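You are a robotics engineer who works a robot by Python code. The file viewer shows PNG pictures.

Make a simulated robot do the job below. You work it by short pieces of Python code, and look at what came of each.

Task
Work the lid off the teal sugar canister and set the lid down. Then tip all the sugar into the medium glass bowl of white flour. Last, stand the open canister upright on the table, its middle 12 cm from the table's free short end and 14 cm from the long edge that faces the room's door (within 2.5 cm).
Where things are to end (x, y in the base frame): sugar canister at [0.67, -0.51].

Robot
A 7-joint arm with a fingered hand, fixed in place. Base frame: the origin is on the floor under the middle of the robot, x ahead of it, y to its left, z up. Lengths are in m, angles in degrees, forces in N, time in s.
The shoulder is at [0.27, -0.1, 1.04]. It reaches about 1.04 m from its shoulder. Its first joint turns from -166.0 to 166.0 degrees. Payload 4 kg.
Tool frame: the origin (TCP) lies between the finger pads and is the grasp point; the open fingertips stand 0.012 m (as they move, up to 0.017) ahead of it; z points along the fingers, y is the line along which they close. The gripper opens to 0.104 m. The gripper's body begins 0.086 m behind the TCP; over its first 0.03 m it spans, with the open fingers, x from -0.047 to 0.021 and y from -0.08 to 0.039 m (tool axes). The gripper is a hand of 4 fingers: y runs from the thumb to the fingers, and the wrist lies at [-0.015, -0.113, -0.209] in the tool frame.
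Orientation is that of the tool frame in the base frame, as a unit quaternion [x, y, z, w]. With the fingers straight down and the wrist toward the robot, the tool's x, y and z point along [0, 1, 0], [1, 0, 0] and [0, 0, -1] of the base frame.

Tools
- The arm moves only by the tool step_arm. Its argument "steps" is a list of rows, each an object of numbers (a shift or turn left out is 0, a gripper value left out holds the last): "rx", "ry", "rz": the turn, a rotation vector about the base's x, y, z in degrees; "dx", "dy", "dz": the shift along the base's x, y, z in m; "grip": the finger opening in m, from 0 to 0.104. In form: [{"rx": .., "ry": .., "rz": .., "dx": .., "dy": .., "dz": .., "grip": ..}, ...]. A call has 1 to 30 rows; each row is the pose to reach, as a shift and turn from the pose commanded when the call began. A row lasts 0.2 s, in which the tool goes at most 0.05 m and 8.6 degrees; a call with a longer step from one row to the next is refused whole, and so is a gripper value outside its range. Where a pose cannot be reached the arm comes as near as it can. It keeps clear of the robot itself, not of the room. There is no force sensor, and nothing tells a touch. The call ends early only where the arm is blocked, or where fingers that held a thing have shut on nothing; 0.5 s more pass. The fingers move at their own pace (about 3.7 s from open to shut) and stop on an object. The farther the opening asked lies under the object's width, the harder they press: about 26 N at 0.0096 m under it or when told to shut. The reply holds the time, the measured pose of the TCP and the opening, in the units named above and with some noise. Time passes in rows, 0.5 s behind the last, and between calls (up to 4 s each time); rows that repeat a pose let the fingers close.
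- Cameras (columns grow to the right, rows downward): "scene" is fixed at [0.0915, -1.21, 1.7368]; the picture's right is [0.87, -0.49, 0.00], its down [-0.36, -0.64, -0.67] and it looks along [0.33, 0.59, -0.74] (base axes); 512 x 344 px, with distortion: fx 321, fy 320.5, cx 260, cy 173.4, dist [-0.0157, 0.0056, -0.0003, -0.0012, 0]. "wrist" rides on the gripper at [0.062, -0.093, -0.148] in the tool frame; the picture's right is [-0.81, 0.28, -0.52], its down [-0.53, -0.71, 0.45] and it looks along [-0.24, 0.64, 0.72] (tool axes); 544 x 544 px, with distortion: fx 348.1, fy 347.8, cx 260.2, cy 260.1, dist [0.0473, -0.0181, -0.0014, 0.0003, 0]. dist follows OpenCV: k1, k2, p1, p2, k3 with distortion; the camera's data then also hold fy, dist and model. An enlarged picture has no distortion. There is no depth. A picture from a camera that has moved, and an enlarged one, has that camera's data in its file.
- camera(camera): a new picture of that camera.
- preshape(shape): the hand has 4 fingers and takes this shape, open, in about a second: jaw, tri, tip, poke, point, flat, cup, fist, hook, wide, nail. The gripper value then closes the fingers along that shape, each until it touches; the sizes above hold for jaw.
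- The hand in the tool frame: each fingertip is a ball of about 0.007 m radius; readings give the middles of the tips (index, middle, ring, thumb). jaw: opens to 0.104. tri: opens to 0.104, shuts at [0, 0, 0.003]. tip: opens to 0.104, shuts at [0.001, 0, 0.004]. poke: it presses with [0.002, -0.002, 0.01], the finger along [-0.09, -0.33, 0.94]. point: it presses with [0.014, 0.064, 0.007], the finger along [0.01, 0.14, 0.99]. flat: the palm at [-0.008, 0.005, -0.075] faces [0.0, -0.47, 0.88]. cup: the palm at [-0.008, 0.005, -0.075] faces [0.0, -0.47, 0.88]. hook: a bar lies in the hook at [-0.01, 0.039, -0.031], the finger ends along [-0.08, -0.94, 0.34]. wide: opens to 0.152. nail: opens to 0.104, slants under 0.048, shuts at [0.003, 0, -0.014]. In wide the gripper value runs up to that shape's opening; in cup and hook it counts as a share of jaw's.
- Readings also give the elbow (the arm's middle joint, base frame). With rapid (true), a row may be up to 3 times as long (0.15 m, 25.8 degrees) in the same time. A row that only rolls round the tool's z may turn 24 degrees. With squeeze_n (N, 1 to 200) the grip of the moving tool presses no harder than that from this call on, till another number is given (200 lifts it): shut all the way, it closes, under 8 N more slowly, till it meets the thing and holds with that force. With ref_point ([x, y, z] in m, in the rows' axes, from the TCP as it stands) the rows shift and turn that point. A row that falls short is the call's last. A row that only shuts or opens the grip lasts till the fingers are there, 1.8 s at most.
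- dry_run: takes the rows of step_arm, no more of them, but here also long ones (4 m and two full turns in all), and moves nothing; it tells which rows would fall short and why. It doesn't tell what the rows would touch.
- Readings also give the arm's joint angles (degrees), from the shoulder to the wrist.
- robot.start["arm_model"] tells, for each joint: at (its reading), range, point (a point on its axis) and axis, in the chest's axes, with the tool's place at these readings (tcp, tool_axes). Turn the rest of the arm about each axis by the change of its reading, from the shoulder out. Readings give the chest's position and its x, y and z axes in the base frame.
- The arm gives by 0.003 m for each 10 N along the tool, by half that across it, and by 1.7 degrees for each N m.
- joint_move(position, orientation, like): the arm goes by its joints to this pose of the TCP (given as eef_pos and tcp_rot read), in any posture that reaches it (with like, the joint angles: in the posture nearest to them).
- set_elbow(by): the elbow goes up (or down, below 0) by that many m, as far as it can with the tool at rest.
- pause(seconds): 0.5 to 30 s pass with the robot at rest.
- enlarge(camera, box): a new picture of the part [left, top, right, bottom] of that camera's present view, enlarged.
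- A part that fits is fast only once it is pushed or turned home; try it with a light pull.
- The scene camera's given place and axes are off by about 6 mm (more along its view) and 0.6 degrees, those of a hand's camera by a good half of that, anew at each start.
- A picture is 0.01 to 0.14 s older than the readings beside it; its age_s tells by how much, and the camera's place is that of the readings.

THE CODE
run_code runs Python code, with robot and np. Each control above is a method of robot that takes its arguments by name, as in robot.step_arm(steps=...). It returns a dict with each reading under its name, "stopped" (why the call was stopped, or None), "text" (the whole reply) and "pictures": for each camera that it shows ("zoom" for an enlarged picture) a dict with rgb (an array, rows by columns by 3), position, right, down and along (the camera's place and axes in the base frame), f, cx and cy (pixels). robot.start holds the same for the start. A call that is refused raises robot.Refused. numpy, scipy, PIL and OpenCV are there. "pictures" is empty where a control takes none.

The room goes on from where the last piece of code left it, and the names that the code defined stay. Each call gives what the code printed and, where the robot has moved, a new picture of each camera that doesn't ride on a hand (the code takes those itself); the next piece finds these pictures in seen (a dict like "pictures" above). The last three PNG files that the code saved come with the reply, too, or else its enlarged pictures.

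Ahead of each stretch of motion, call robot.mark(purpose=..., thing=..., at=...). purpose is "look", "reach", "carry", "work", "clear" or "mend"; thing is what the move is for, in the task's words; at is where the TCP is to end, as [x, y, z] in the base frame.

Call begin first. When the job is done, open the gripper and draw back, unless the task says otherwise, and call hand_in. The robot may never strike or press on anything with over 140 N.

Request:
begin()

```text
The code runs in /workdir/runs/start0.
time_s: 0.0
eef_pos: [0.3853, -0.3456, 1.2964]
tcp_rot: [0.707, 0.707, 0.001, 0.0]
width: 0.1037
shape: jaw
fingertips: [[0.0062, 0.0578, 0.0026], [-0.0109, 0.0596, 0.0034], [-0.0276, 0.0591, 0.0006], [0.0001, -0.0593, 0.002]]
joint angles: [1.4, -42.2, -39.1, 108.5, -2.7, 76.0, -39.4]
elbow: [0.01, -0.1182, 1.3735]
chest position: [0.2706, -0.0019, 1.04]
chest axes: [[1.0, 0.0004, -0.001], [-0.0004, 1.0, 0.0012], [0.001, -0.0012, 1.0]]
at 0 s; pictures: scene
```

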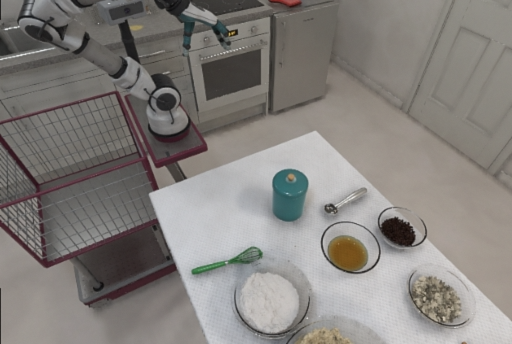

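```python
from PIL import Image
import json
print({k:v for k,v in robot.start.items() if k not in('pictures','text')})
p=robot.camera(camera='scene')['pictures']['scene']
print({k:v for k,v in p.items() if k!='rgb'})
Image.fromarray(p['rgb']).resize((1536,1032),Image.LANCZOS).save('s.png')
w=robot.camera(camera='wrist')['pictures']['wrist']
print({k:v for k,v in w.items() if k!='rgb'})
Image.fromarray(w['rgb']).resize((1088,1088),Image.LANCZOS).save('w.png')
z=robot.enlarge(camera='scene',box=[245,160,335,226])['pictures']['zoom']
print({k:v for k,v in z.items() if k!='rgb'},z['rgb'].shape)
Image.fromarray(z['rgb']).save('z.png')
```

```text
{'stopped': None, 'time_s': 0.0, 'eef_pos': [0.3853, -0.3456, 1.2964], 'tcp_rot': [0.707, 0.707, 0.001, 0.0], 'width': 0.1037, 'shape': 'jaw', 'fingertips': [[0.0062, 0.0578, 0.0026], [-0.0109, 0.0596, 0.0034], [-0.0276, 0.0591, 0.0006], [0.0001, -0.0593, 0.002]], 'joint angles': [1.4, -42.2, -39.1, 108.5, -2.7, 76.0, -39.4], 'elbow': [0.01, -0.1182, 1.3735], 'chest position': [0.2706, -0.0019, 1.04], 'chest axes': [[1.0, 0.0004, -0.001], [-0.0004, 1.0, 0.0012], [0.001, -0.0012, 1.0]], 'arm_model': {'at': [1.38, -42.15, -39.13, 108.51, -2.66, 76.01, -39.45], 'range': [[-164.0, 164.0], [-84.0, 118.0], [-147.0, 147.0], [2.0, 147.0], [-164.0, 164.0], [-115.0, 115.0], [-172.0, 172.0]], 'point': [[-0.0009, -0.0989, -0.1429], [-0.001, -0.0987, 0.0011], [-0.0865, -0.0966, 0.0953], [-0.2634, -0.1173, 0.336], [-0.1924, -0.199, 0.4021], [-0.0022, -0.3565, 0.4685], [0.04, -0.3566, 0.4126]], 'axis': [[0.001, -0.0012, -1.0], [0.024, 0.9997, -0.0012], [-0.6716, 0.017, 0.7407], [0.486, 0.7648, 0.4231], [0.7435, -0.6162, 0.2598], [0.5068, 0.7727, 0.3823], [0.6031, -0.0009, -0.7977]], 'slides': [False, False, False, False, False, False, False], 'tcp':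 [0.1116, -0.3418, 0.2594], 'tool_axes': [[-0.0001, 1.0, -0.0011], [1.0, 0.0001, 0.0016], [0.0016, -0.0011, -1.0]]}}
{'position': array([ 0.0915, -1.21  ,  1.7368]), 'right': array([ 0.8715, -0.4903,  0.    ]), 'down': array([-0.3623, -0.6439, -0.6739]), 'along': array([ 0.3304,  0.5873, -0.7388]), 'f': 321.0, 'cx': 260.0, 'cy': 173.4, 'fy': 320.5, 'dist': array([-0.0157,  0.0056, -0.0003, -0.0012,  0.    ]), 'model': 'radial', 'age_s': 0.054}
{'position': array([ 0.2915, -0.2827,  1.4438]), 'right': array([ 0.274 , -0.8108,  0.5172]), 'down': array([-0.7133, -0.532 , -0.4562]), 'along': array([ 0.645 , -0.2439, -0.7242]), 'f': 348.1, 'cx': 260.2, 'cy': 260.1, 'fy': 347.8, 'dist': array([ 0.0473, -0.0181, -0.0014,  0.0003,  0.    ]), 'model': 'radial', 'age_s': 0.037}
{'position': array([ 0.0915, -1.21  ,  1.7368]), 'right': array([ 0.8715, -0.4903,  0.    ]), 'down': array([-0.3623, -0.6439, -0.6739]), 'along': array([ 0.3304,  0.5873, -0.7388]), 'f': 1675.4, 'cx': 98.7, 'cy': 69.9, 'age_s': 0.054} (346, 512, 3)
at 0 s; pictures: s.png, w.png, z.png
```

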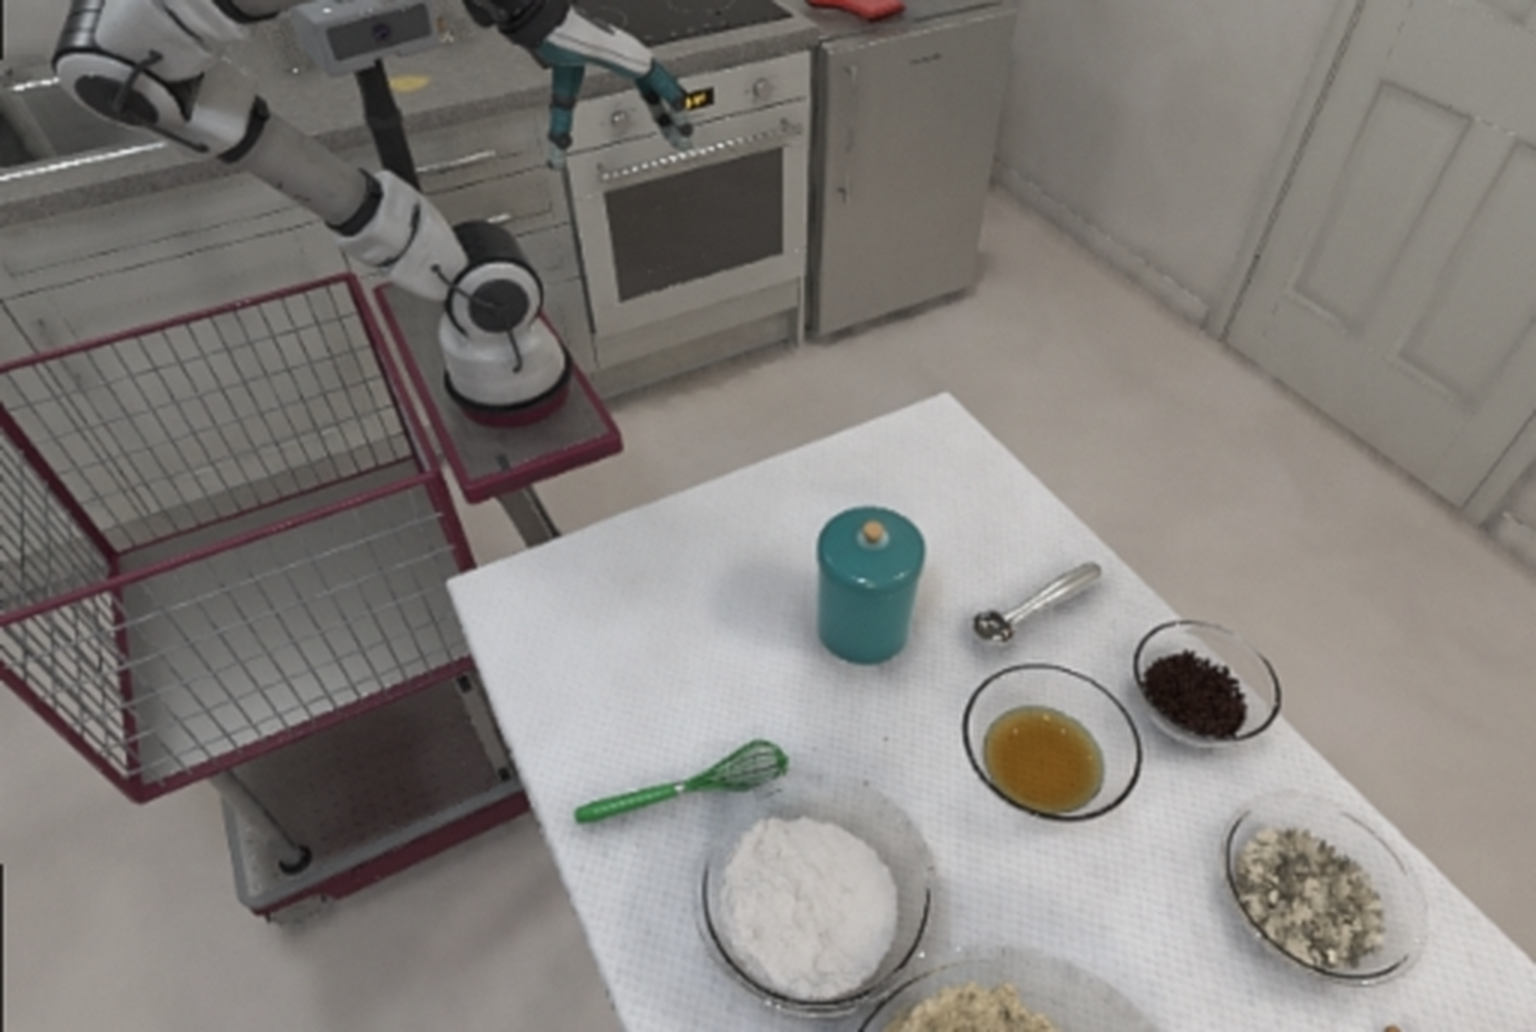

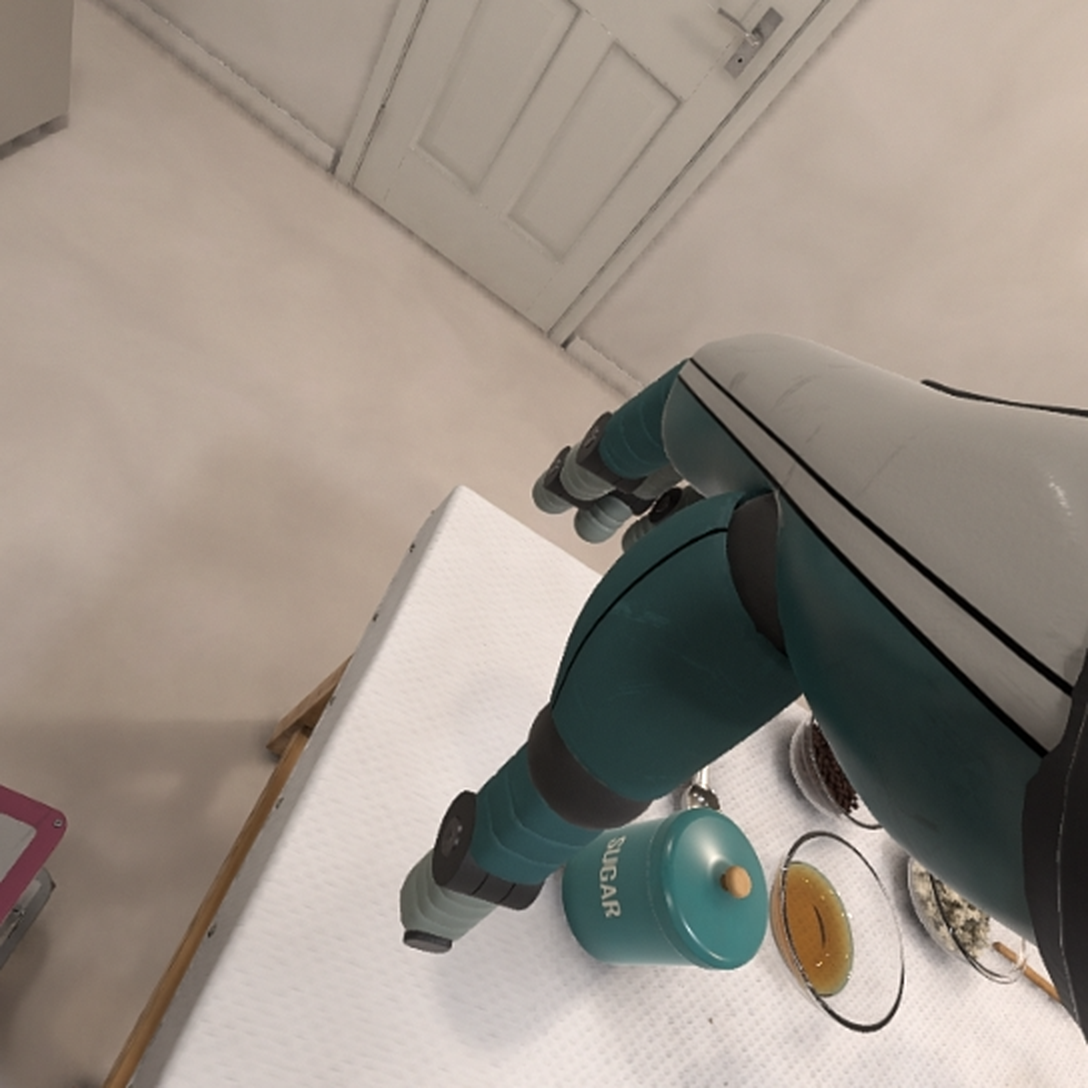

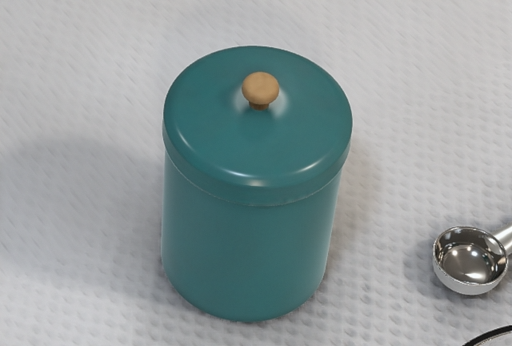

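```python
import cv2
from scipy.spatial.transform import Rotation as Rot
from scipy.optimize import least_squares
def ray(c,u,v):
    if c.get('dist') is not None:
        K=np.array([[c['f'],0,c['cx']],[0,c.get('fy',c['f']),c['cy']],[0,0,1]])
        x,y=cv2.undistortPoints(np.array([[[u,v]]],float),K,np.array(c['dist']))[0,0]
    else:
        x=(u-c['cx'])/c['f'];y=(v-c['cy'])/c.get('fy',c['f'])
    d=x*np.array(c['right'])+y*np.array(c['down'])+np.array(c['along'])
    return np.array(c['position']),d/np.linalg.norm(d)
def proj(c,P):
    P=np.atleast_2d(P)-np.array(c['position'])
    x=P@c['right'];y=P@c['down'];z=P@c['along']
    x=x/z;y=y/z
    if c.get('dist') is not None:
        k1,k2,p1,p2,k3=c['dist'];r2=x*x+y*y
        s=1+k1*r2+k2*r2**2+k3*r2**3
        x,y=x*s+2*p1*x*y+p2*(r2+2*x*x),y*s+p1*(r2+2*y*y)+2*p2*x*y
    return np.stack([c['f']*x+c['cx'],c.get('fy',c['f'])*y+c['cy']],-1)
def onz(c,u,v,z):
    o,d=ray(c,u,v);return o+d*(z-o[2])/d[2]
def tri(*rs):
    A=np.zeros((3,3));b=np.zeros(3)
    for o,d in rs:
        M=np.eye(3)-np.outer(d,d);A+=M;b+=M@o
    P=np.linalg.solve(A,b)
    return P,[np.linalg.norm(np.cross(P-o,d)) for o,d in rs]
def zoom(cam,box,name=None,sc=2):
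    z=robot.enlarge(camera=cam,box=box)['pictures']['zoom']
    if name:
        im=Image.fromarray(z['rgb']);im.resize((im.width*sc,im.height*sc),Image.LANCZOS).save(name)
    return z
s0=p;w0=w
zs=zoom('scene',[245,163,335,223],'zs.png')
zw=zoom('wrist',[275,385,395,505],'zw.png')
zb=zoom('scene',[205,250,345,344],'zb.png')
print(zw['rgb'].shape,zs['rgb'].shape,zb['rgb'].shape)
print('knob',tri(ray(s0,873/3-.33,531/3-.33),ray(w0,737/2-.25,882/2-.25)))
print('corner',tri(ray(s0,947/3-.33,392/3-.33),ray(w0,461/2-.25,486/2-.25)))
print('speck',tri(ray(s0,886/3-.33,738/3-.33),ray(w0,711/2-.25,1020/2-.25)))
```

```text
(544, 544, 3) (346, 512, 3) (346, 512, 3)
knob (array([ 0.48724146, -0.69345878,  1.01490836]), [np.float64(0.001043402334366286), np.float64(0.0010434023343663778)])
corner (array([ 0.81821988, -0.40097257,  0.84653916]), [np.float64(0.0005085246399657824), np.float64(0.0005085246399657693)])
speck (array([ 0.43162133, -0.82557059,  0.85473035]), [np.float64(0.00023926776670353734), np.float64(0.0002392677667032895)])
at 0 s; pictures: zs.png, zw.png, zb.png
```

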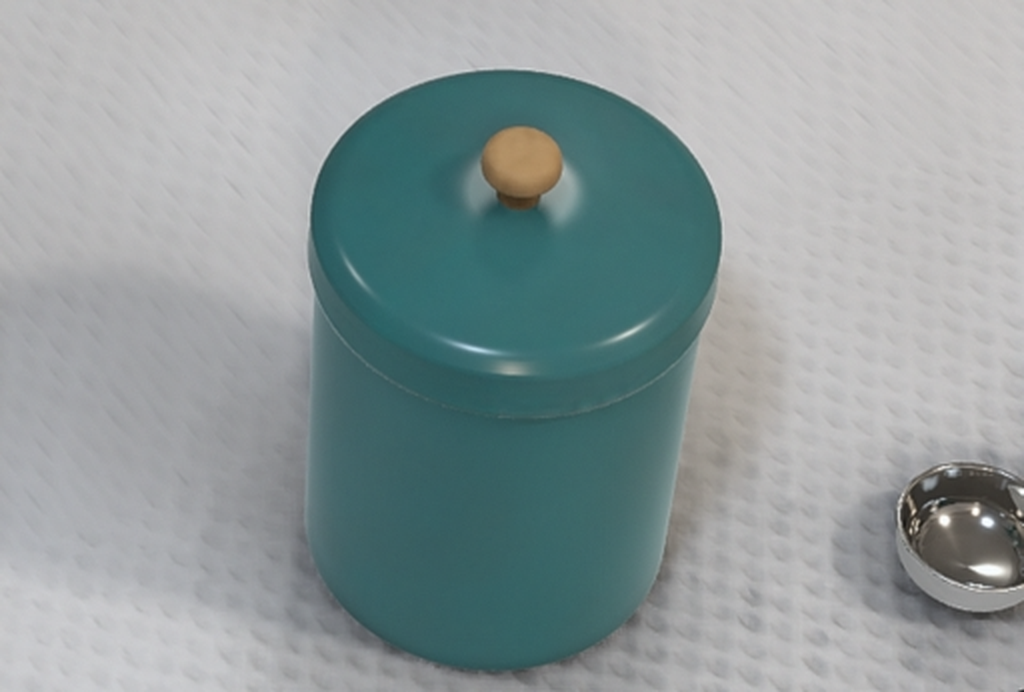

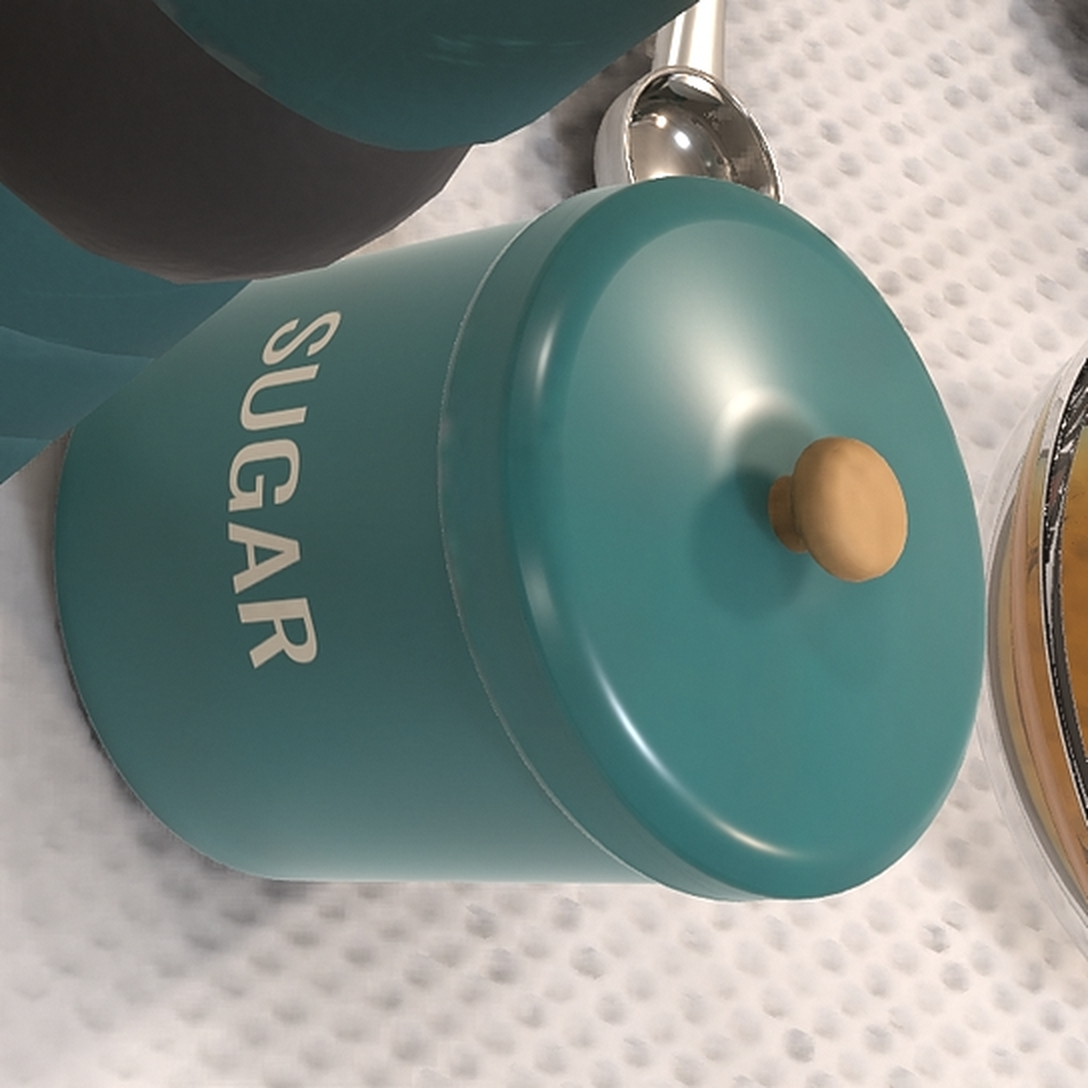

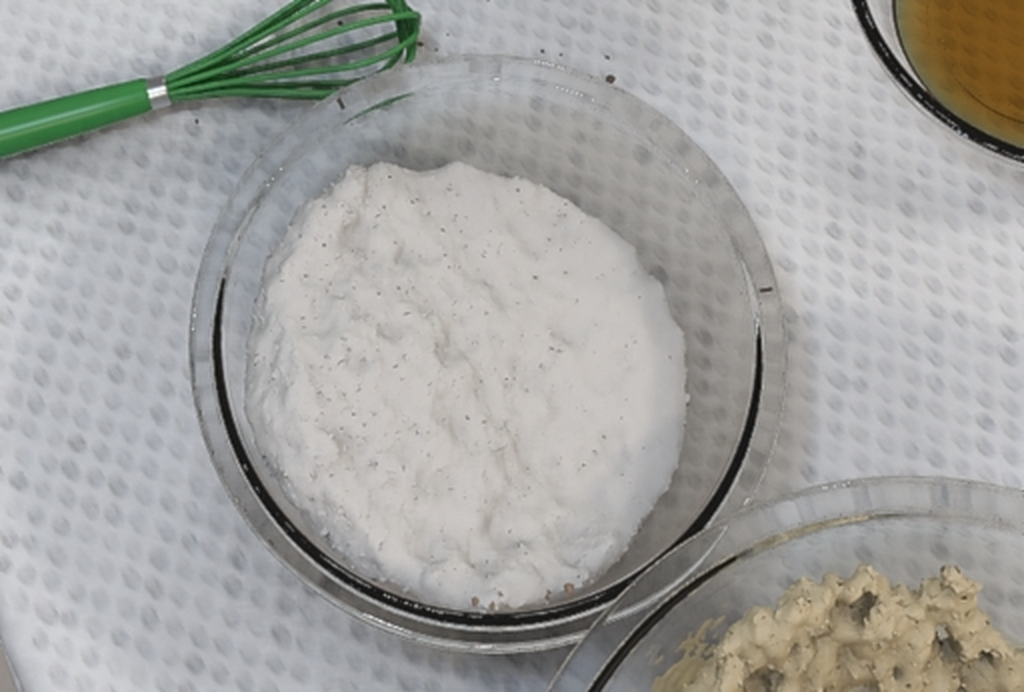

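```python
def h(u,v): return (u/2-.25,v/2-.25)
print('knob',tri(ray(zs,*h(522,161)),ray(zw,*h(849,509))))
def circ(c,r,z,n=360):
    a=np.linspace(0,2*np.pi,n);return np.stack([c[0]+r*np.cos(a),c[1]+r*np.sin(a),np.full(n,z)],-1)
def fitcirc(obs,x0):
    def f(x):
        return np.array([np.linalg.norm(onz(c,*h(u,v),x[2])[:2]-x[:2])-x[3] for c,pts in obs for u,v in pts])
    r=least_squares(f,x0);return r.x,np.abs(r.fun).max()
lidlow=[(zs,[(318,302),(350,351),(400,387),(450,409),(510,418),(580,412),(640,388),(690,349)]),(zw,[(527,226),(478,290),(447,380),(439,470),(450,580),(484,690),(540,785),(600,848),(660,885)])]
print('lid lower edge',fitcirc(lidlow,[.487,-.693,.98,.05]))
bot=[(zs,[(310,548),(335,596),(380,638),(430,660),(490,670),(560,660),(620,625),(655,580)]),(zw,[(68,440),(55,530),(62,630),(95,730),(150,812),(215,863)])]
print('bottom',fitcirc(bot,[.487,-.693,.85,.05]))
for z in (.845,.85,.855):
    print(z,'corners',onz(s0,947/3-.33,392/3-.33,z),onz(s0,447/3-.33,581/3-.33,z),onz(s0,1535/3,968/3,z),onz(s0,622/3,1030/3,z))
rim=[(190,340),(215,230),(290,125),(400,68),(500,55),(620,88),(720,175),(780,300),(775,450),(600,635),(480,652),(330,600),(230,485)]
for z in (.90,.92,.93,.94,.96):
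    P=np.array([onz(zb,*h(u,v),z) for u,v in rim])
    r=least_squares(lambda x:np.linalg.norm(P[:,:2]-x[:2],axis=1)-x[2],[.3,-.9,.1]);print(z,r.x,np.abs(r.fun).max())
```

```text
knob (array([ 0.48752151, -0.69445073,  1.01522191]), [np.float64(0.001119730723856566), np.float64(0.0011197307238564659)])
lid lower edge (array([ 0.48732216, -0.69367234,  0.97615187,  0.0557965 ]), np.float64(0.0015213029333903255))
bottom (array([ 0.48855149, -0.69373105,  0.8556307 ,  0.05406995]), np.float64(0.001275748205548502))
0.845 corners [ 0.82013318 -0.39924819  0.845     ] [ 0.09764059 -0.39067644  0.845     ] [ 0.81046041 -1.29915821  0.845     ] [ 0.08676712 -0.94597958  0.845     ]
0.85 corners [ 0.816048   -0.40379378  0.85      ] [ 0.09760616 -0.39527009  0.85      ] [ 0.80642946 -1.29865833  0.85      ] [ 0.08679365 -0.94745984  0.85      ]
0.855 corners [ 0.81196281 -0.40833937  0.855     ] [ 0.09757174 -0.39986374  0.855     ] [ 0.80239851 -1.29815845  0.855     ] [ 0.08682019 -0.94894011  0.855     ]
0.9 [ 0.28120464 -0.93716683  0.10706881] 0.0013857643191909907
0.92 [ 0.27667059 -0.9436877   0.1045098 ] 0.0013526437531301144
0.93 [ 0.27440356 -0.94694814  0.1032303 ] 0.0013360834678907696
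0.94 [ 0.27213654 -0.95020857  0.1019508 ] 0.001319523180748003
0.96 [ 0.26760249 -0.95672944  0.09939179] 0.0012864025974736043
at 0 s; pictures: none, as the robot has not moved
```

```python
am=robot.start['arm_model'];CP=np.array(robot.start['chest position']);CA=np.array(robot.start['chest axes']).T
q0=np.array(am['at']);PT=np.array(am['point']);AX=np.array(am['axis']);RG=np.array(am['range'])
def fk(q,allp=False):
    R=np.eye(3);t=np.zeros(3);pts=[]
    for i in range(7):
        pts.append(CP+CA@(R@PT[i]+t))
        Ri=Rot.from_rotvec(AX[i]/np.linalg.norm(AX[i])*np.radians(q[i]-q0[i])).as_matrix()
        t=t+R@(PT[i]-Ri@PT[i]);R=R@Ri
    P=CP+CA@(R@np.array(am['tcp'])+t);M=CA@R@np.array(am['tool_axes']).T
    return (P,M,np.array(pts)) if allp else (P,M)
print(fk(q0,True))
def ik(P,M,qs,wq=2e-4):
    def f(q):
        p_,m_=fk(q);return np.r_[(p_-P)*10,Rot.from_matrix(m_@M.T).as_rotvec()*3,(q-qs)*wq]
    r=least_squares(f,np.clip(qs,RG[:,0]+.1,RG[:,1]-.1),bounds=(RG[:,0],RG[:,1]));return r.x,np.linalg.norm(r.fun[:6])
def topdown(yang):
    a=np.radians(yang);y=np.array([np.cos(a),np.sin(a),0]);z=np.array([0,0,-1.]);return np.stack([np.cross(y,z),y,z],1)
def side(zang,pitch=15,roll=0):
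    a=np.radians(zang);zh=np.array([np.cos(a),np.sin(a),0]);up=np.array([0,0,1.]);y=np.cross(zh,up)
    z=zh*np.cos(np.radians(pitch))-up*np.sin(np.radians(pitch))
    return Rot.from_rotvec(zh*np.radians(roll)).as_matrix()@np.stack([np.cross(y,z),y,z],1)
np.set_printoptions(precision=4,suppress=True,linewidth=160)
def chain(seq,q,n=6):
    P0,M0=fk(q)
    for name,P,M in seq:
        P=np.array(P,float);rv=Rot.from_matrix(M@M0.T).as_rotvec()
        for s in np.linspace(0,1,n+1)[1:]:
            q,e=ik(P0+(P-P0)*s,Rot.from_rotvec(rv*s).as_matrix()@M0,q)
        pts=fk(q,True)[2]
        print(name,np.round(q),round(e,3),'elbow',pts[3].round(2),'wrist',pts[5].round(2));P0,M0=P,M
    return q
seq=[('knob',[.488,-.694,1.018],topdown(-70)),('lid',[.23,-.57,.895],topdown(-110)),('pre',[.41,-.60,.94],side(-50)),('grasp',[.488,-.694,.925],side(-50)),
('prepour',[.40,-.92,1.03],side(-75,15,30)),('p90',[.38,-.92,1.03],side(-75,15,90)),('p140',[.36,-.92,1.05],side(-75,15,140)),('back',[.42,-.85,1.05],side(-70,15,20)),('place',[.67,-.51,.925],side(-30))]
chain(seq,q0)
z1=zoom('scene',[130,0,250,80],'z1.png')
z2=zoom('scene',[0,0,220,148],'z2.png')
```

```text
(array([ 0.38259612, -0.34396664,  1.29887824]), array([[-5.01100000e-04,  1.00000156e+00,  6.00440000e-04],
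       [ 1.00000128e+00,  4.98080000e-04,  1.00640000e-04],
       [ 1.00100000e-04,  6.00120000e-04, -1.00000292e+00]]), array([[ 0.26959666, -0.10062888,  0.89698222],
       [ 0.26964058, -0.10060172,  1.04098256],
       [ 0.18423394, -0.09864896,  1.13527058],
       [ 0.00758292, -0.11970856,  1.37612264],
       [ 0.0786817 , -0.20145948,  1.4420536 ],
       [ 0.2690111 , -0.35896308,  1.5080744 ],
       [ 0.31115524, -0.35897912,  1.45213208]]))
knob [ -83.  -25. -147.  105.  -39.   20.   32.] 0.0 elbow [ 0.27 -0.31  1.41] wrist [ 0.44 -0.59  1.23]
lid [ -56.  -22. -144.  138. -120.   26.  131.] 0.0 elbow [ 0.18 -0.27  1.42] wrist [ 0.25 -0.46  1.1 ]
pre [ -41.  -84.  -95.  147. -164.   92.  172.] 0.596 elbow [-0.02 -0.41  1.08] wrist [ 0.35 -0.4   1.03]
grasp [ -55.  -84.  -98.  130. -164.   89.  172.] 0.603 elbow [ 0.06 -0.47  1.08] wrist [ 0.43 -0.48  1.02]
prepour [ -63.  -84.  -80.   84. -138.   79.  172.] 0.496 elbow [ 0.12 -0.49  1.09] wrist [ 0.41 -0.73  1.16]
p90 [ -64.  -49. -135.   86.  -28.    8.  170.] 0.0 elbow [ 0.15 -0.42  1.3 ] wrist [ 0.29 -0.73  1.14]
p140 [-45. -79. -97.  82. -15.  18. 164.] 0.0 elbow [ 0.01 -0.43  1.12] wrist [ 0.2  -0.75  1.09]
back [ -81.  -35. -147.   88.  -79.   34.  172.] 1.089 elbow [ 0.25 -0.37  1.37] wrist [ 0.41 -0.69  1.23]
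place [ -77.  -84.  -97.  139. -164.   99.  172.] 0.741 elbow [ 0.22 -0.52  1.08] wrist [ 0.54 -0.33  1.02]
at 0 s; pictures: z1.png, z2.png
```

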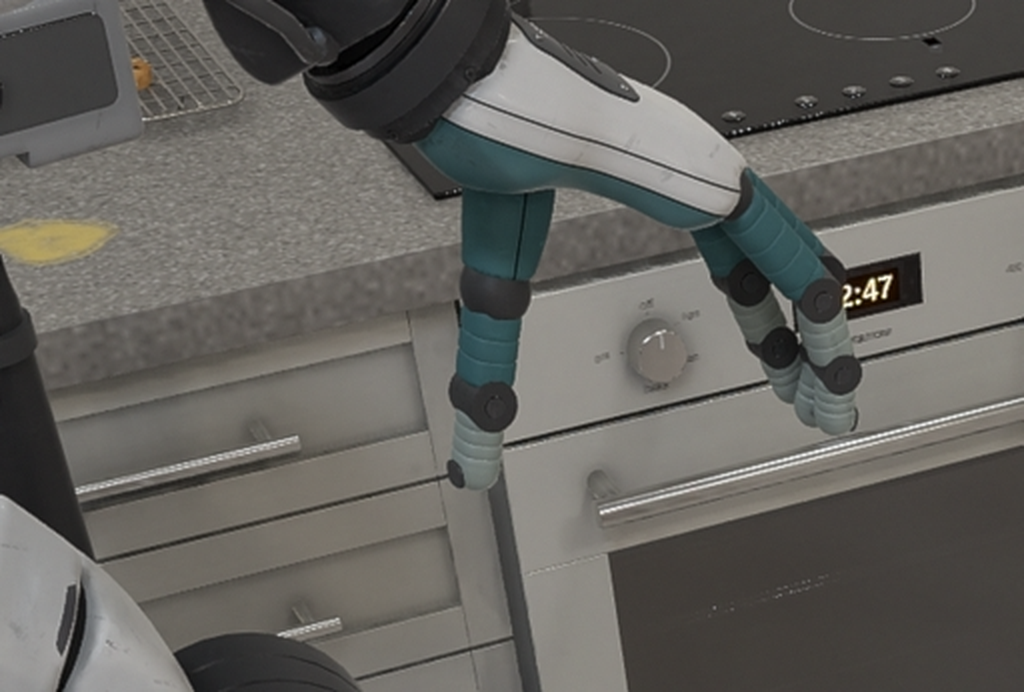

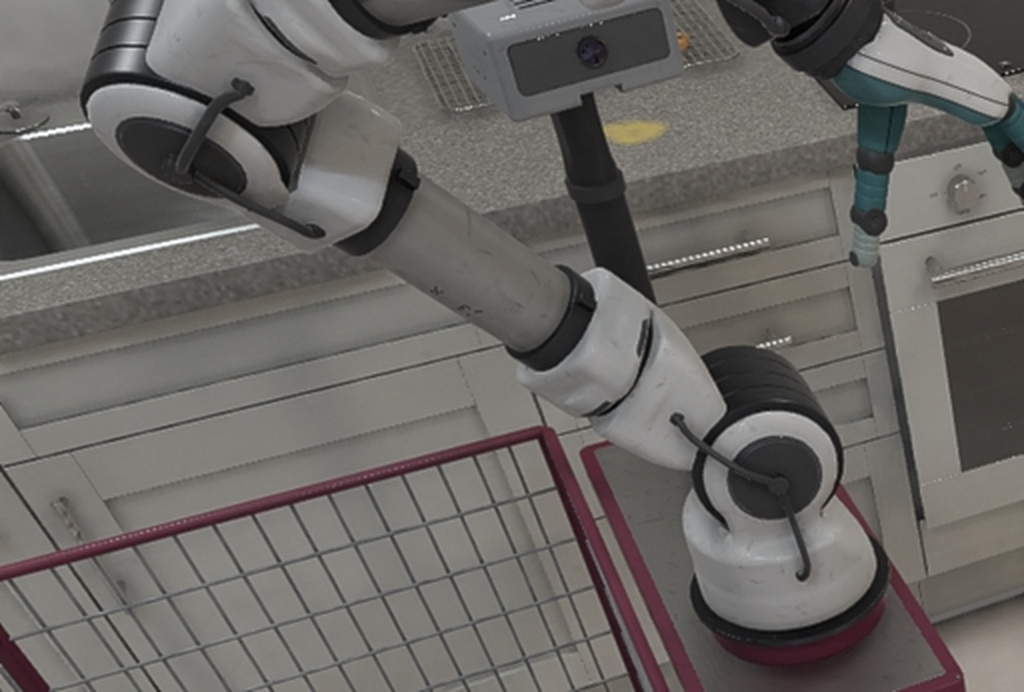

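```python
def ik3(P,M,qs,j3):
    def f(x):
        q=np.insert(x,2,j3);p_,m_=fk(q);return np.r_[(p_-P)*10,Rot.from_matrix(m_@M.T).as_rotvec()*3]
    r=least_squares(f,np.delete(qs,2));q=np.insert(r.x,2,j3);return (q+180)%360-180,np.linalg.norm(r.fun)
def flip(q):
    q=q.copy();q[4]+=180;q[5]*=-1;q[6]+=180;return (q+180)%360-180
for j3 in (-30,0,30):
    print('j3',j3)
    for name,P,M in seq+[('pron90',[.17,-.93,1.05],side(-70,15,-90)),('pron140',[.19,-.93,1.07],side(-70,15,-140))]:
        q,e=ik3(np.array(P),M,np.array([70,20,0,110,0,40,0.]),j3)
        if q[5]<0:q=flip(q)
        print('  ',name,q.round(),flip(q)[4:].round(),round(e,3),fk(q,True)[2][3].round(2))
```

```text
j3 -30
   knob [ 48.  24. -30. 105.  40.  20. -35.] [-140.  -20.  145.] 0.0 [ 0.39 -0.27  1.41]
   lid [  66.   20.  -30.  138. -173.   11. -168.] [  7. -11.  12.] 0.0 [ 0.33 -0.27  1.43]
   pre [  43.   41.  -30.  150. -164.   78.  -78.] [ 16. -78. 102.] 0.0 [ 0.48 -0.32  1.34]
   grasp [  39.   46.  -30.  131. -157.   63.  -82.] [ 23. -63.  98.] 0.0 [ 0.52 -0.32  1.31]
   prepour [  56.   44.  -30.   90. -111.   11. -111.] [ 69. -11.  69.] 0.0 [ 0.43 -0.38  1.32]
   p90 [ 69.  44. -30.  86.  96.  37.  81.] [-84. -37. -99.] 0.0 [ 0.36 -0.41  1.32]
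   p140 [ 78.  51. -30.  82. 114.  73. 106.] [-66. -73. -74.] 0.0 [ 0.32 -0.45  1.28]
   back [  50.   36.  -30.  104. -130.   22. -102.] [ 50. -22.  78.] 0.0 [ 0.43 -0.33  1.36]
   place [  10.   45.  -30.  139. -150.   67.  -81.] [ 30. -67.  99.] 0.0 [ 0.59 -0.18  1.32]
   pron90 [  83.   64.  -30.   85. -173.   94. -151.] [  7. -94.  29.] 0.0 [ 0.3  -0.5   1.19]
   pron140 [ 91.  66. -30.  73. 157. 105. 171.] [ -23. -105.   -9.] 0.0 [ 0.24 -0.5   1.18]
j3 0
   knob [ 71.  22.   0. 105.   3.  16.  -4.] [-177.  -16.  176.] 0.0 [ 0.33 -0.28  1.42]
   lid [  92.   18.    0.  138. -138.   16.  153.] [ 42. -16. -27.] 0.0 [ 0.26 -0.27  1.43]
   pre [  71.   37.    0.  149. -163.   84.  -97.] [ 17. -84.  83.] 0.0 [ 0.36 -0.37  1.36]
   grasp [  65.   42.    0.  131. -156.   71. -102.] [ 24. -71.  78.] 0.0 [ 0.4  -0.38  1.33]
   prepour [  76.   41.    0.   90. -109.   26. -127.] [ 71. -26.  53.] 0.0 [ 0.35 -0.4   1.34]
   p90 [88. 41.  0. 86. 81. 23. 82.] [-99. -23. -98.] 0.0 [ 0.28 -0.41  1.34]
   p140 [ 96.  47.   0.  82. 100.  58. 101.] [-80. -58. -79.] 0.0 [ 0.23 -0.44  1.3 ]
   back [  72.   33.    0.  104. -124.   34. -120.] [ 56. -34.  60.] 0.0 [ 0.35 -0.35  1.37]
   place [  37.   40.    0.  139. -149.   77. -100.] [ 31. -77.  80.] 0.0 [ 0.51 -0.28  1.34]
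   pron90 [ 102.   60.    0.   85.  166.   93. -170.] [-14. -93.  10.] 0.0 [ 0.19 -0.48  1.22]
   pron140 [108.  62.   0.  73. 133.  95. 156.] [-47. -95. -24.] 0.0 [ 0.15 -0.48  1.2 ]
j3 30
   knob [ 95.  24.  30. 105. -36.  19.  29.] [ 144.  -19. -151.] 0.0 [ 0.27 -0.31  1.41]
   lid [ 119.   20.   30.  138. -122.   23.  134.] [ 58. -23. -46.] 0.0 [ 0.2  -0.27  1.43]
   pre [  98.   41.   30.  149. -164.   89. -116.] [ 16. -89.  64.] 0.0 [ 0.25 -0.41  1.34]
   grasp [  90.   46.   30.  131. -158.   79. -122.] [ 22. -79.  58.] 0.0 [ 0.29 -0.43  1.31]
   prepour [  95.   44.   30.   90. -114.   40. -138.] [ 66. -40.  42.] 0.0 [ 0.26 -0.42  1.32]
   p90 [107.  44.  30.  86.  41.   9. 108.] [-139.   -9.  -72.] 0.0 [ 0.19 -0.41  1.32]
   p140 [114.  51.  30.  82.  84.  42. 100.] [-96. -42. -80.] 0.0 [ 0.14 -0.43  1.28]
   back [  94.   37.   30.  104. -124.   46. -133.] [ 56. -46.  47.] 0.0 [ 0.27 -0.38  1.36]
   place [  64.   45.   30.  139. -151.   88. -118.] [ 29. -88.  62.] 0.0 [ 0.43 -0.38  1.32]
   pron90 [121.  64.  30.  85. 147.  85. 172.] [-33. -85.  -8.] 0.0 [ 0.08 -0.45  1.19]
   pron140 [124.  66.  30.  73. 112.  81. 147.] [-68. -81. -33.] 0.0 [ 0.06 -0.45  1.18]
at 0 s; pictures: none, as the robot has not moved
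```

```python
np.set_printoptions(precision=4,suppress=True,linewidth=160)
Pk=np.array([.4875,-.694,1.065]);Mk=topdown(-70)
qk,e=ik3(Pk,Mk,np.array([70,20,0,105,0,20,0.]),0);print(qk,e)
path=np.array([fk(q0+(qk-q0)*s)[0] for s in np.linspace(0,1,11)]);print(path)
assert path[:,2].min()>1.06
def quat(M): return Rot.from_matrix(M).as_quat().tolist()
def show(r):
    global last
    last=r
    print({k:r.get(k) for k in('stopped','time_s','eef_pos','tcp_rot','width','shape','fingertips','joint angles')})
robot.mark(purpose='reach',thing='lid of the sugar canister',at=[.4875,-.694,1.018])
show(robot.preshape(shape='tri'))
show(robot.joint_move(position=Pk.tolist(),orientation=quat(Mk),like=qk.tolist()))
cur=[Pk.copy(),Mk.copy()]
w1=robot.camera(camera='wrist')['pictures']['wrist'];Image.fromarray(w1['rgb']).resize((1088,1088),Image.LANCZOS).save('w.png')
u,v=proj(w1,[.4875,-.694,1.015])[0];print(u,v)
zw1=zoom('wrist',[int(u)-50,int(v)-50,int(u)+50,int(v)+50],'zw.png')
zs1=zoom('scene',[225,125,365,225],'zs.png')
```

```text
[ 71.4781  18.7332   0.     101.6221   2.2637  22.6719  -3.2479] 2.5156255992470184e-10
[[ 0.3826 -0.344   1.2989]
 [ 0.4107 -0.3568  1.3074]
 [ 0.4395 -0.3767  1.3086]
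 [ 0.4668 -0.4038  1.3022]
 [ 0.4906 -0.4376  1.288 ]
 [ 0.5091 -0.4768  1.2662]
 [ 0.5208 -0.52    1.237 ]
 [ 0.5247 -0.5652  1.2012]
 [ 0.5203 -0.6106  1.1598]
 [ 0.5077 -0.654   1.114 ]
 [ 0.4875 -0.694   1.065 ]]
{'stopped': None, 'time_s': 0.9, 'eef_pos': [0.3838, -0.3447, 1.2963], 'tcp_rot': [0.707, 0.707, 0.001, -0.001], 'width': 0.1021, 'shape': 'tri', 'fingertips': [[0.0084, 0.0586, 0.0024], [-0.0089, 0.0588, 0.0042], [-0.0252, -0.0074, -0.0493], [0.0001, -0.0593, 0.002]], 'joint angles': [1.4, -42.2, -39.1, 108.5, -2.6, 76.1, -39.4]}
{'stopped': None, 'time_s': 4.7, 'eef_pos': [0.4868, -0.6943, 1.0669], 'tcp_rot': [0.985, 0.174, -0.001, 0.0], 'width': 0.1021, 'shape': 'tri', 'fingertips': [[0.0084, 0.0586, 0.0024], [-0.0089, 0.0588, 0.0042], [-0.0251, -0.0069, -0.055], [-0.0004, -0.0596, 0.0023]], 'joint angles': [70.9, 18.2, -0.8, 101.8, 3.2, 22.9, -4.2]}
217.6461188286994 353.19906949233314
at 5 s; pictures: scene, w.png, zw.png, zs.png
```

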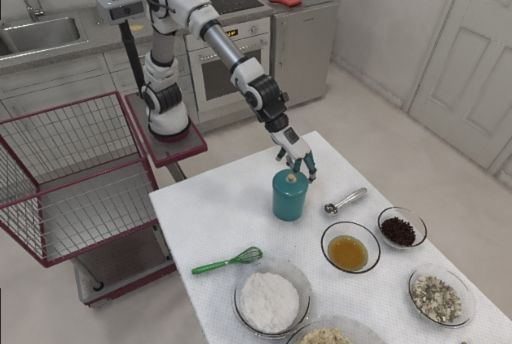

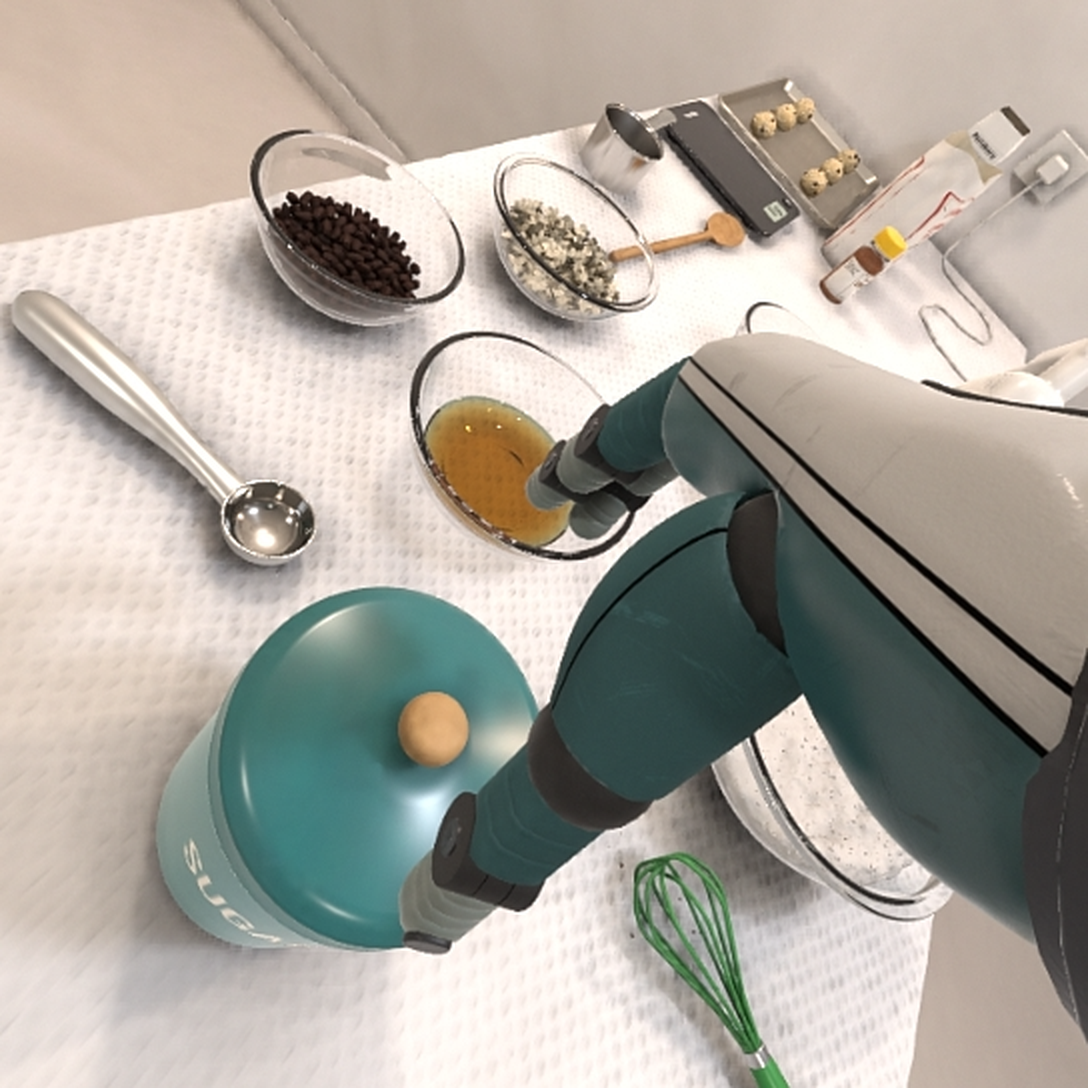

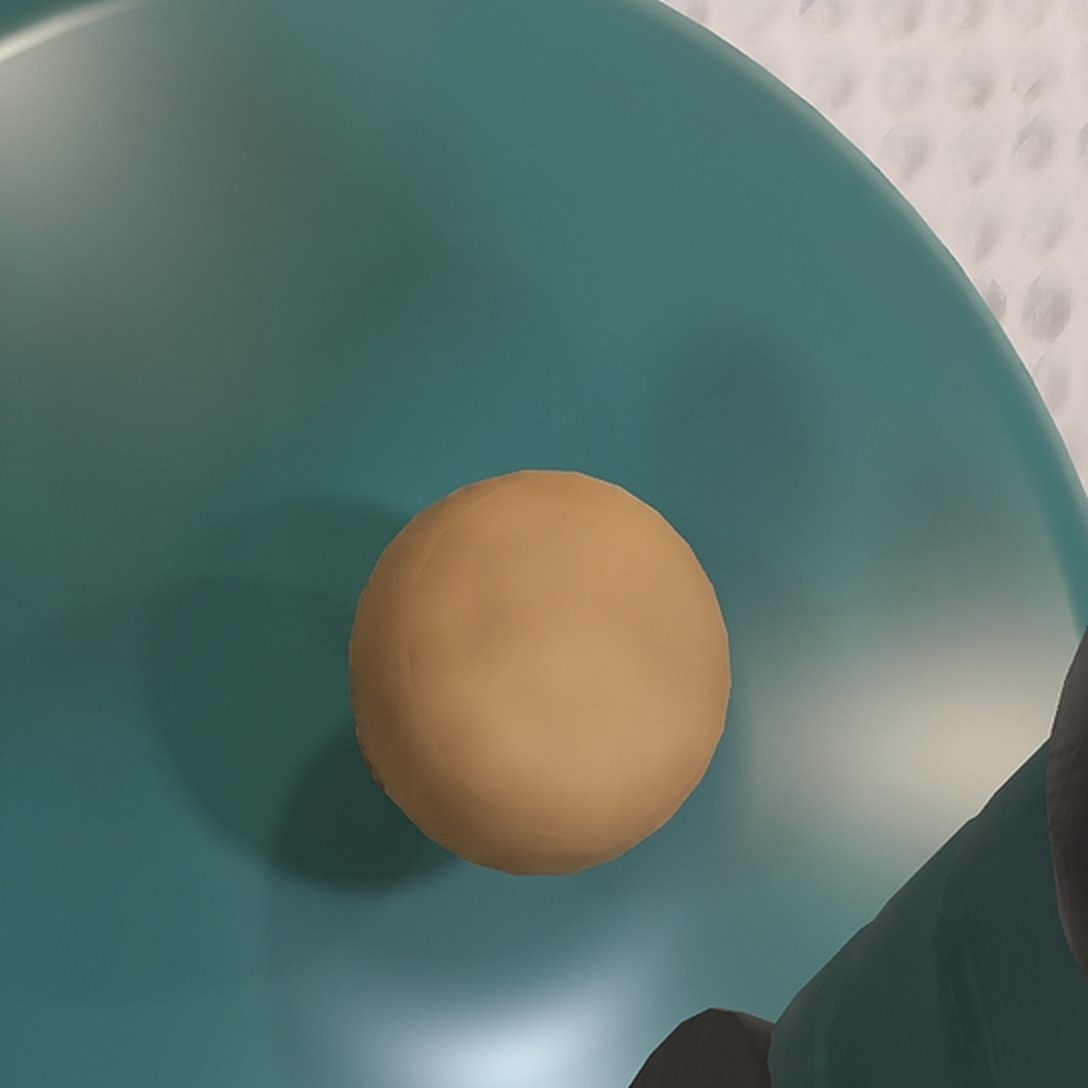

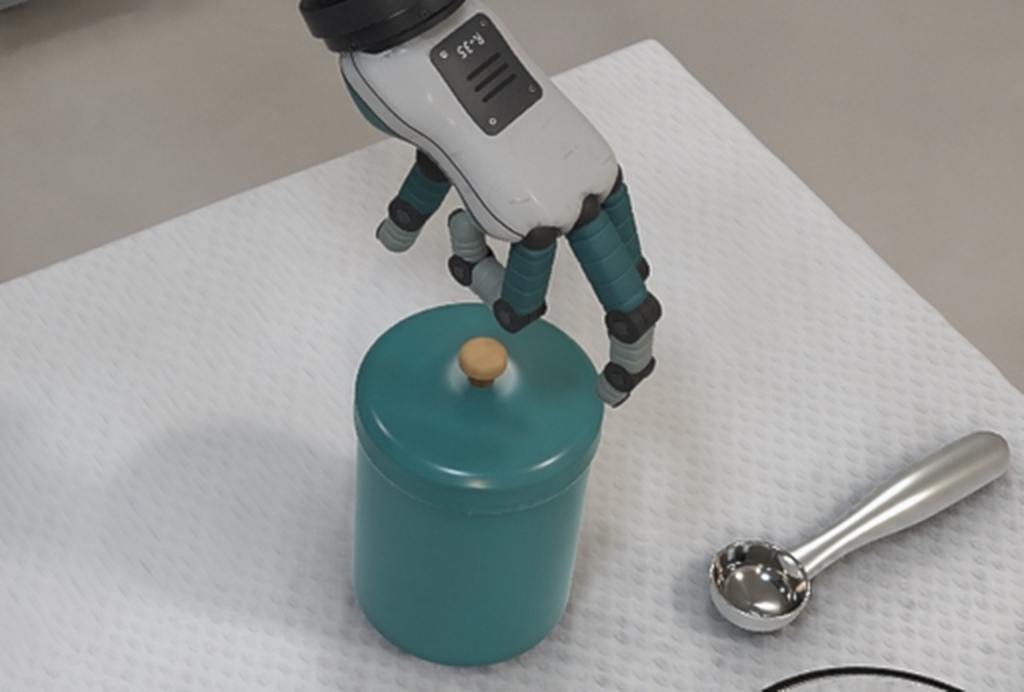

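```python
from PIL import ImageDraw
def pose(r): return np.array(r['eef_pos']),Rot.from_quat(r['tcp_rot']).as_matrix()
def tips(r):
    P,M=pose(r);return P+np.array(r['fingertips'])@M.T
def overlay(c,name,pts=(),curves=(),rad=.007,sc=2):
    im=Image.fromarray(c['rgb']);im=im.resize((im.width*sc,im.height*sc),Image.LANCZOS);d=ImageDraw.Draw(im)
    for P in pts:
        u,v=(proj(c,P)[0]+.5)*sc-.5;r=rad*c['f']*sc/((P-c['position'])@c['along'])
        d.ellipse([u-r,v-r,u+r,v+r],outline='red');d.ellipse([u-1,v-1,u+1,v+1],fill='red')
    for C in curves:
        d.line([tuple(x) for x in (proj(c,C)+.5)*sc-.5],fill='yellow')
    im.save(name)
rr=robot.camera(camera='wrist');print(rr.keys(),rr['text'])
r1=last
print(tri(ray(zs,*h(522,161)),ray(zw,*h(849,509)),ray(zw1,*h(540,672))))
print(tri(ray(zw,*h(849,509)),ray(zw1,*h(540,672))))
za=zoom('wrist',[245,195,335,285]);overlay(za,'a.png',tips(r1))
zb1=zoom('wrist',[185,395,275,485]);overlay(zb1,'b.png',tips(r1))
zc=zoom('scene',[255,140,340,197]);overlay(zc,'c.png',tips(r1))
for c in (za,zb1,zc,w1,zw1):print(c['position'],c['along'])
```

```text
dict_keys(['stopped', 'text', 'taken', 'pictures']) taken
(array([ 0.4859, -0.6921,  1.015 ]), [np.float64(0.0035535182285358654), np.float64(0.001459593851105824), np.float64(0.004390465897648985)])
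(array([ 0.4836, -0.686 ,  1.022 ]), [np.float64(0.001244062024378824), np.float64(0.001244062024378405)])
[ 0.5154 -0.5864  1.2133] [-0.01   -0.6889 -0.7248]
[ 0.5154 -0.5864  1.2133] [-0.01   -0.6889 -0.7248]
[ 0.0915 -1.21    1.7368] [ 0.3304  0.5873 -0.7388]
[ 0.5154 -0.5864  1.2133] [-0.01   -0.6889 -0.7248]
[ 0.5154 -0.5864  1.2133] [-0.01   -0.6889 -0.7248]
at 5 s; pictures: a.png, b.png, c.png
```

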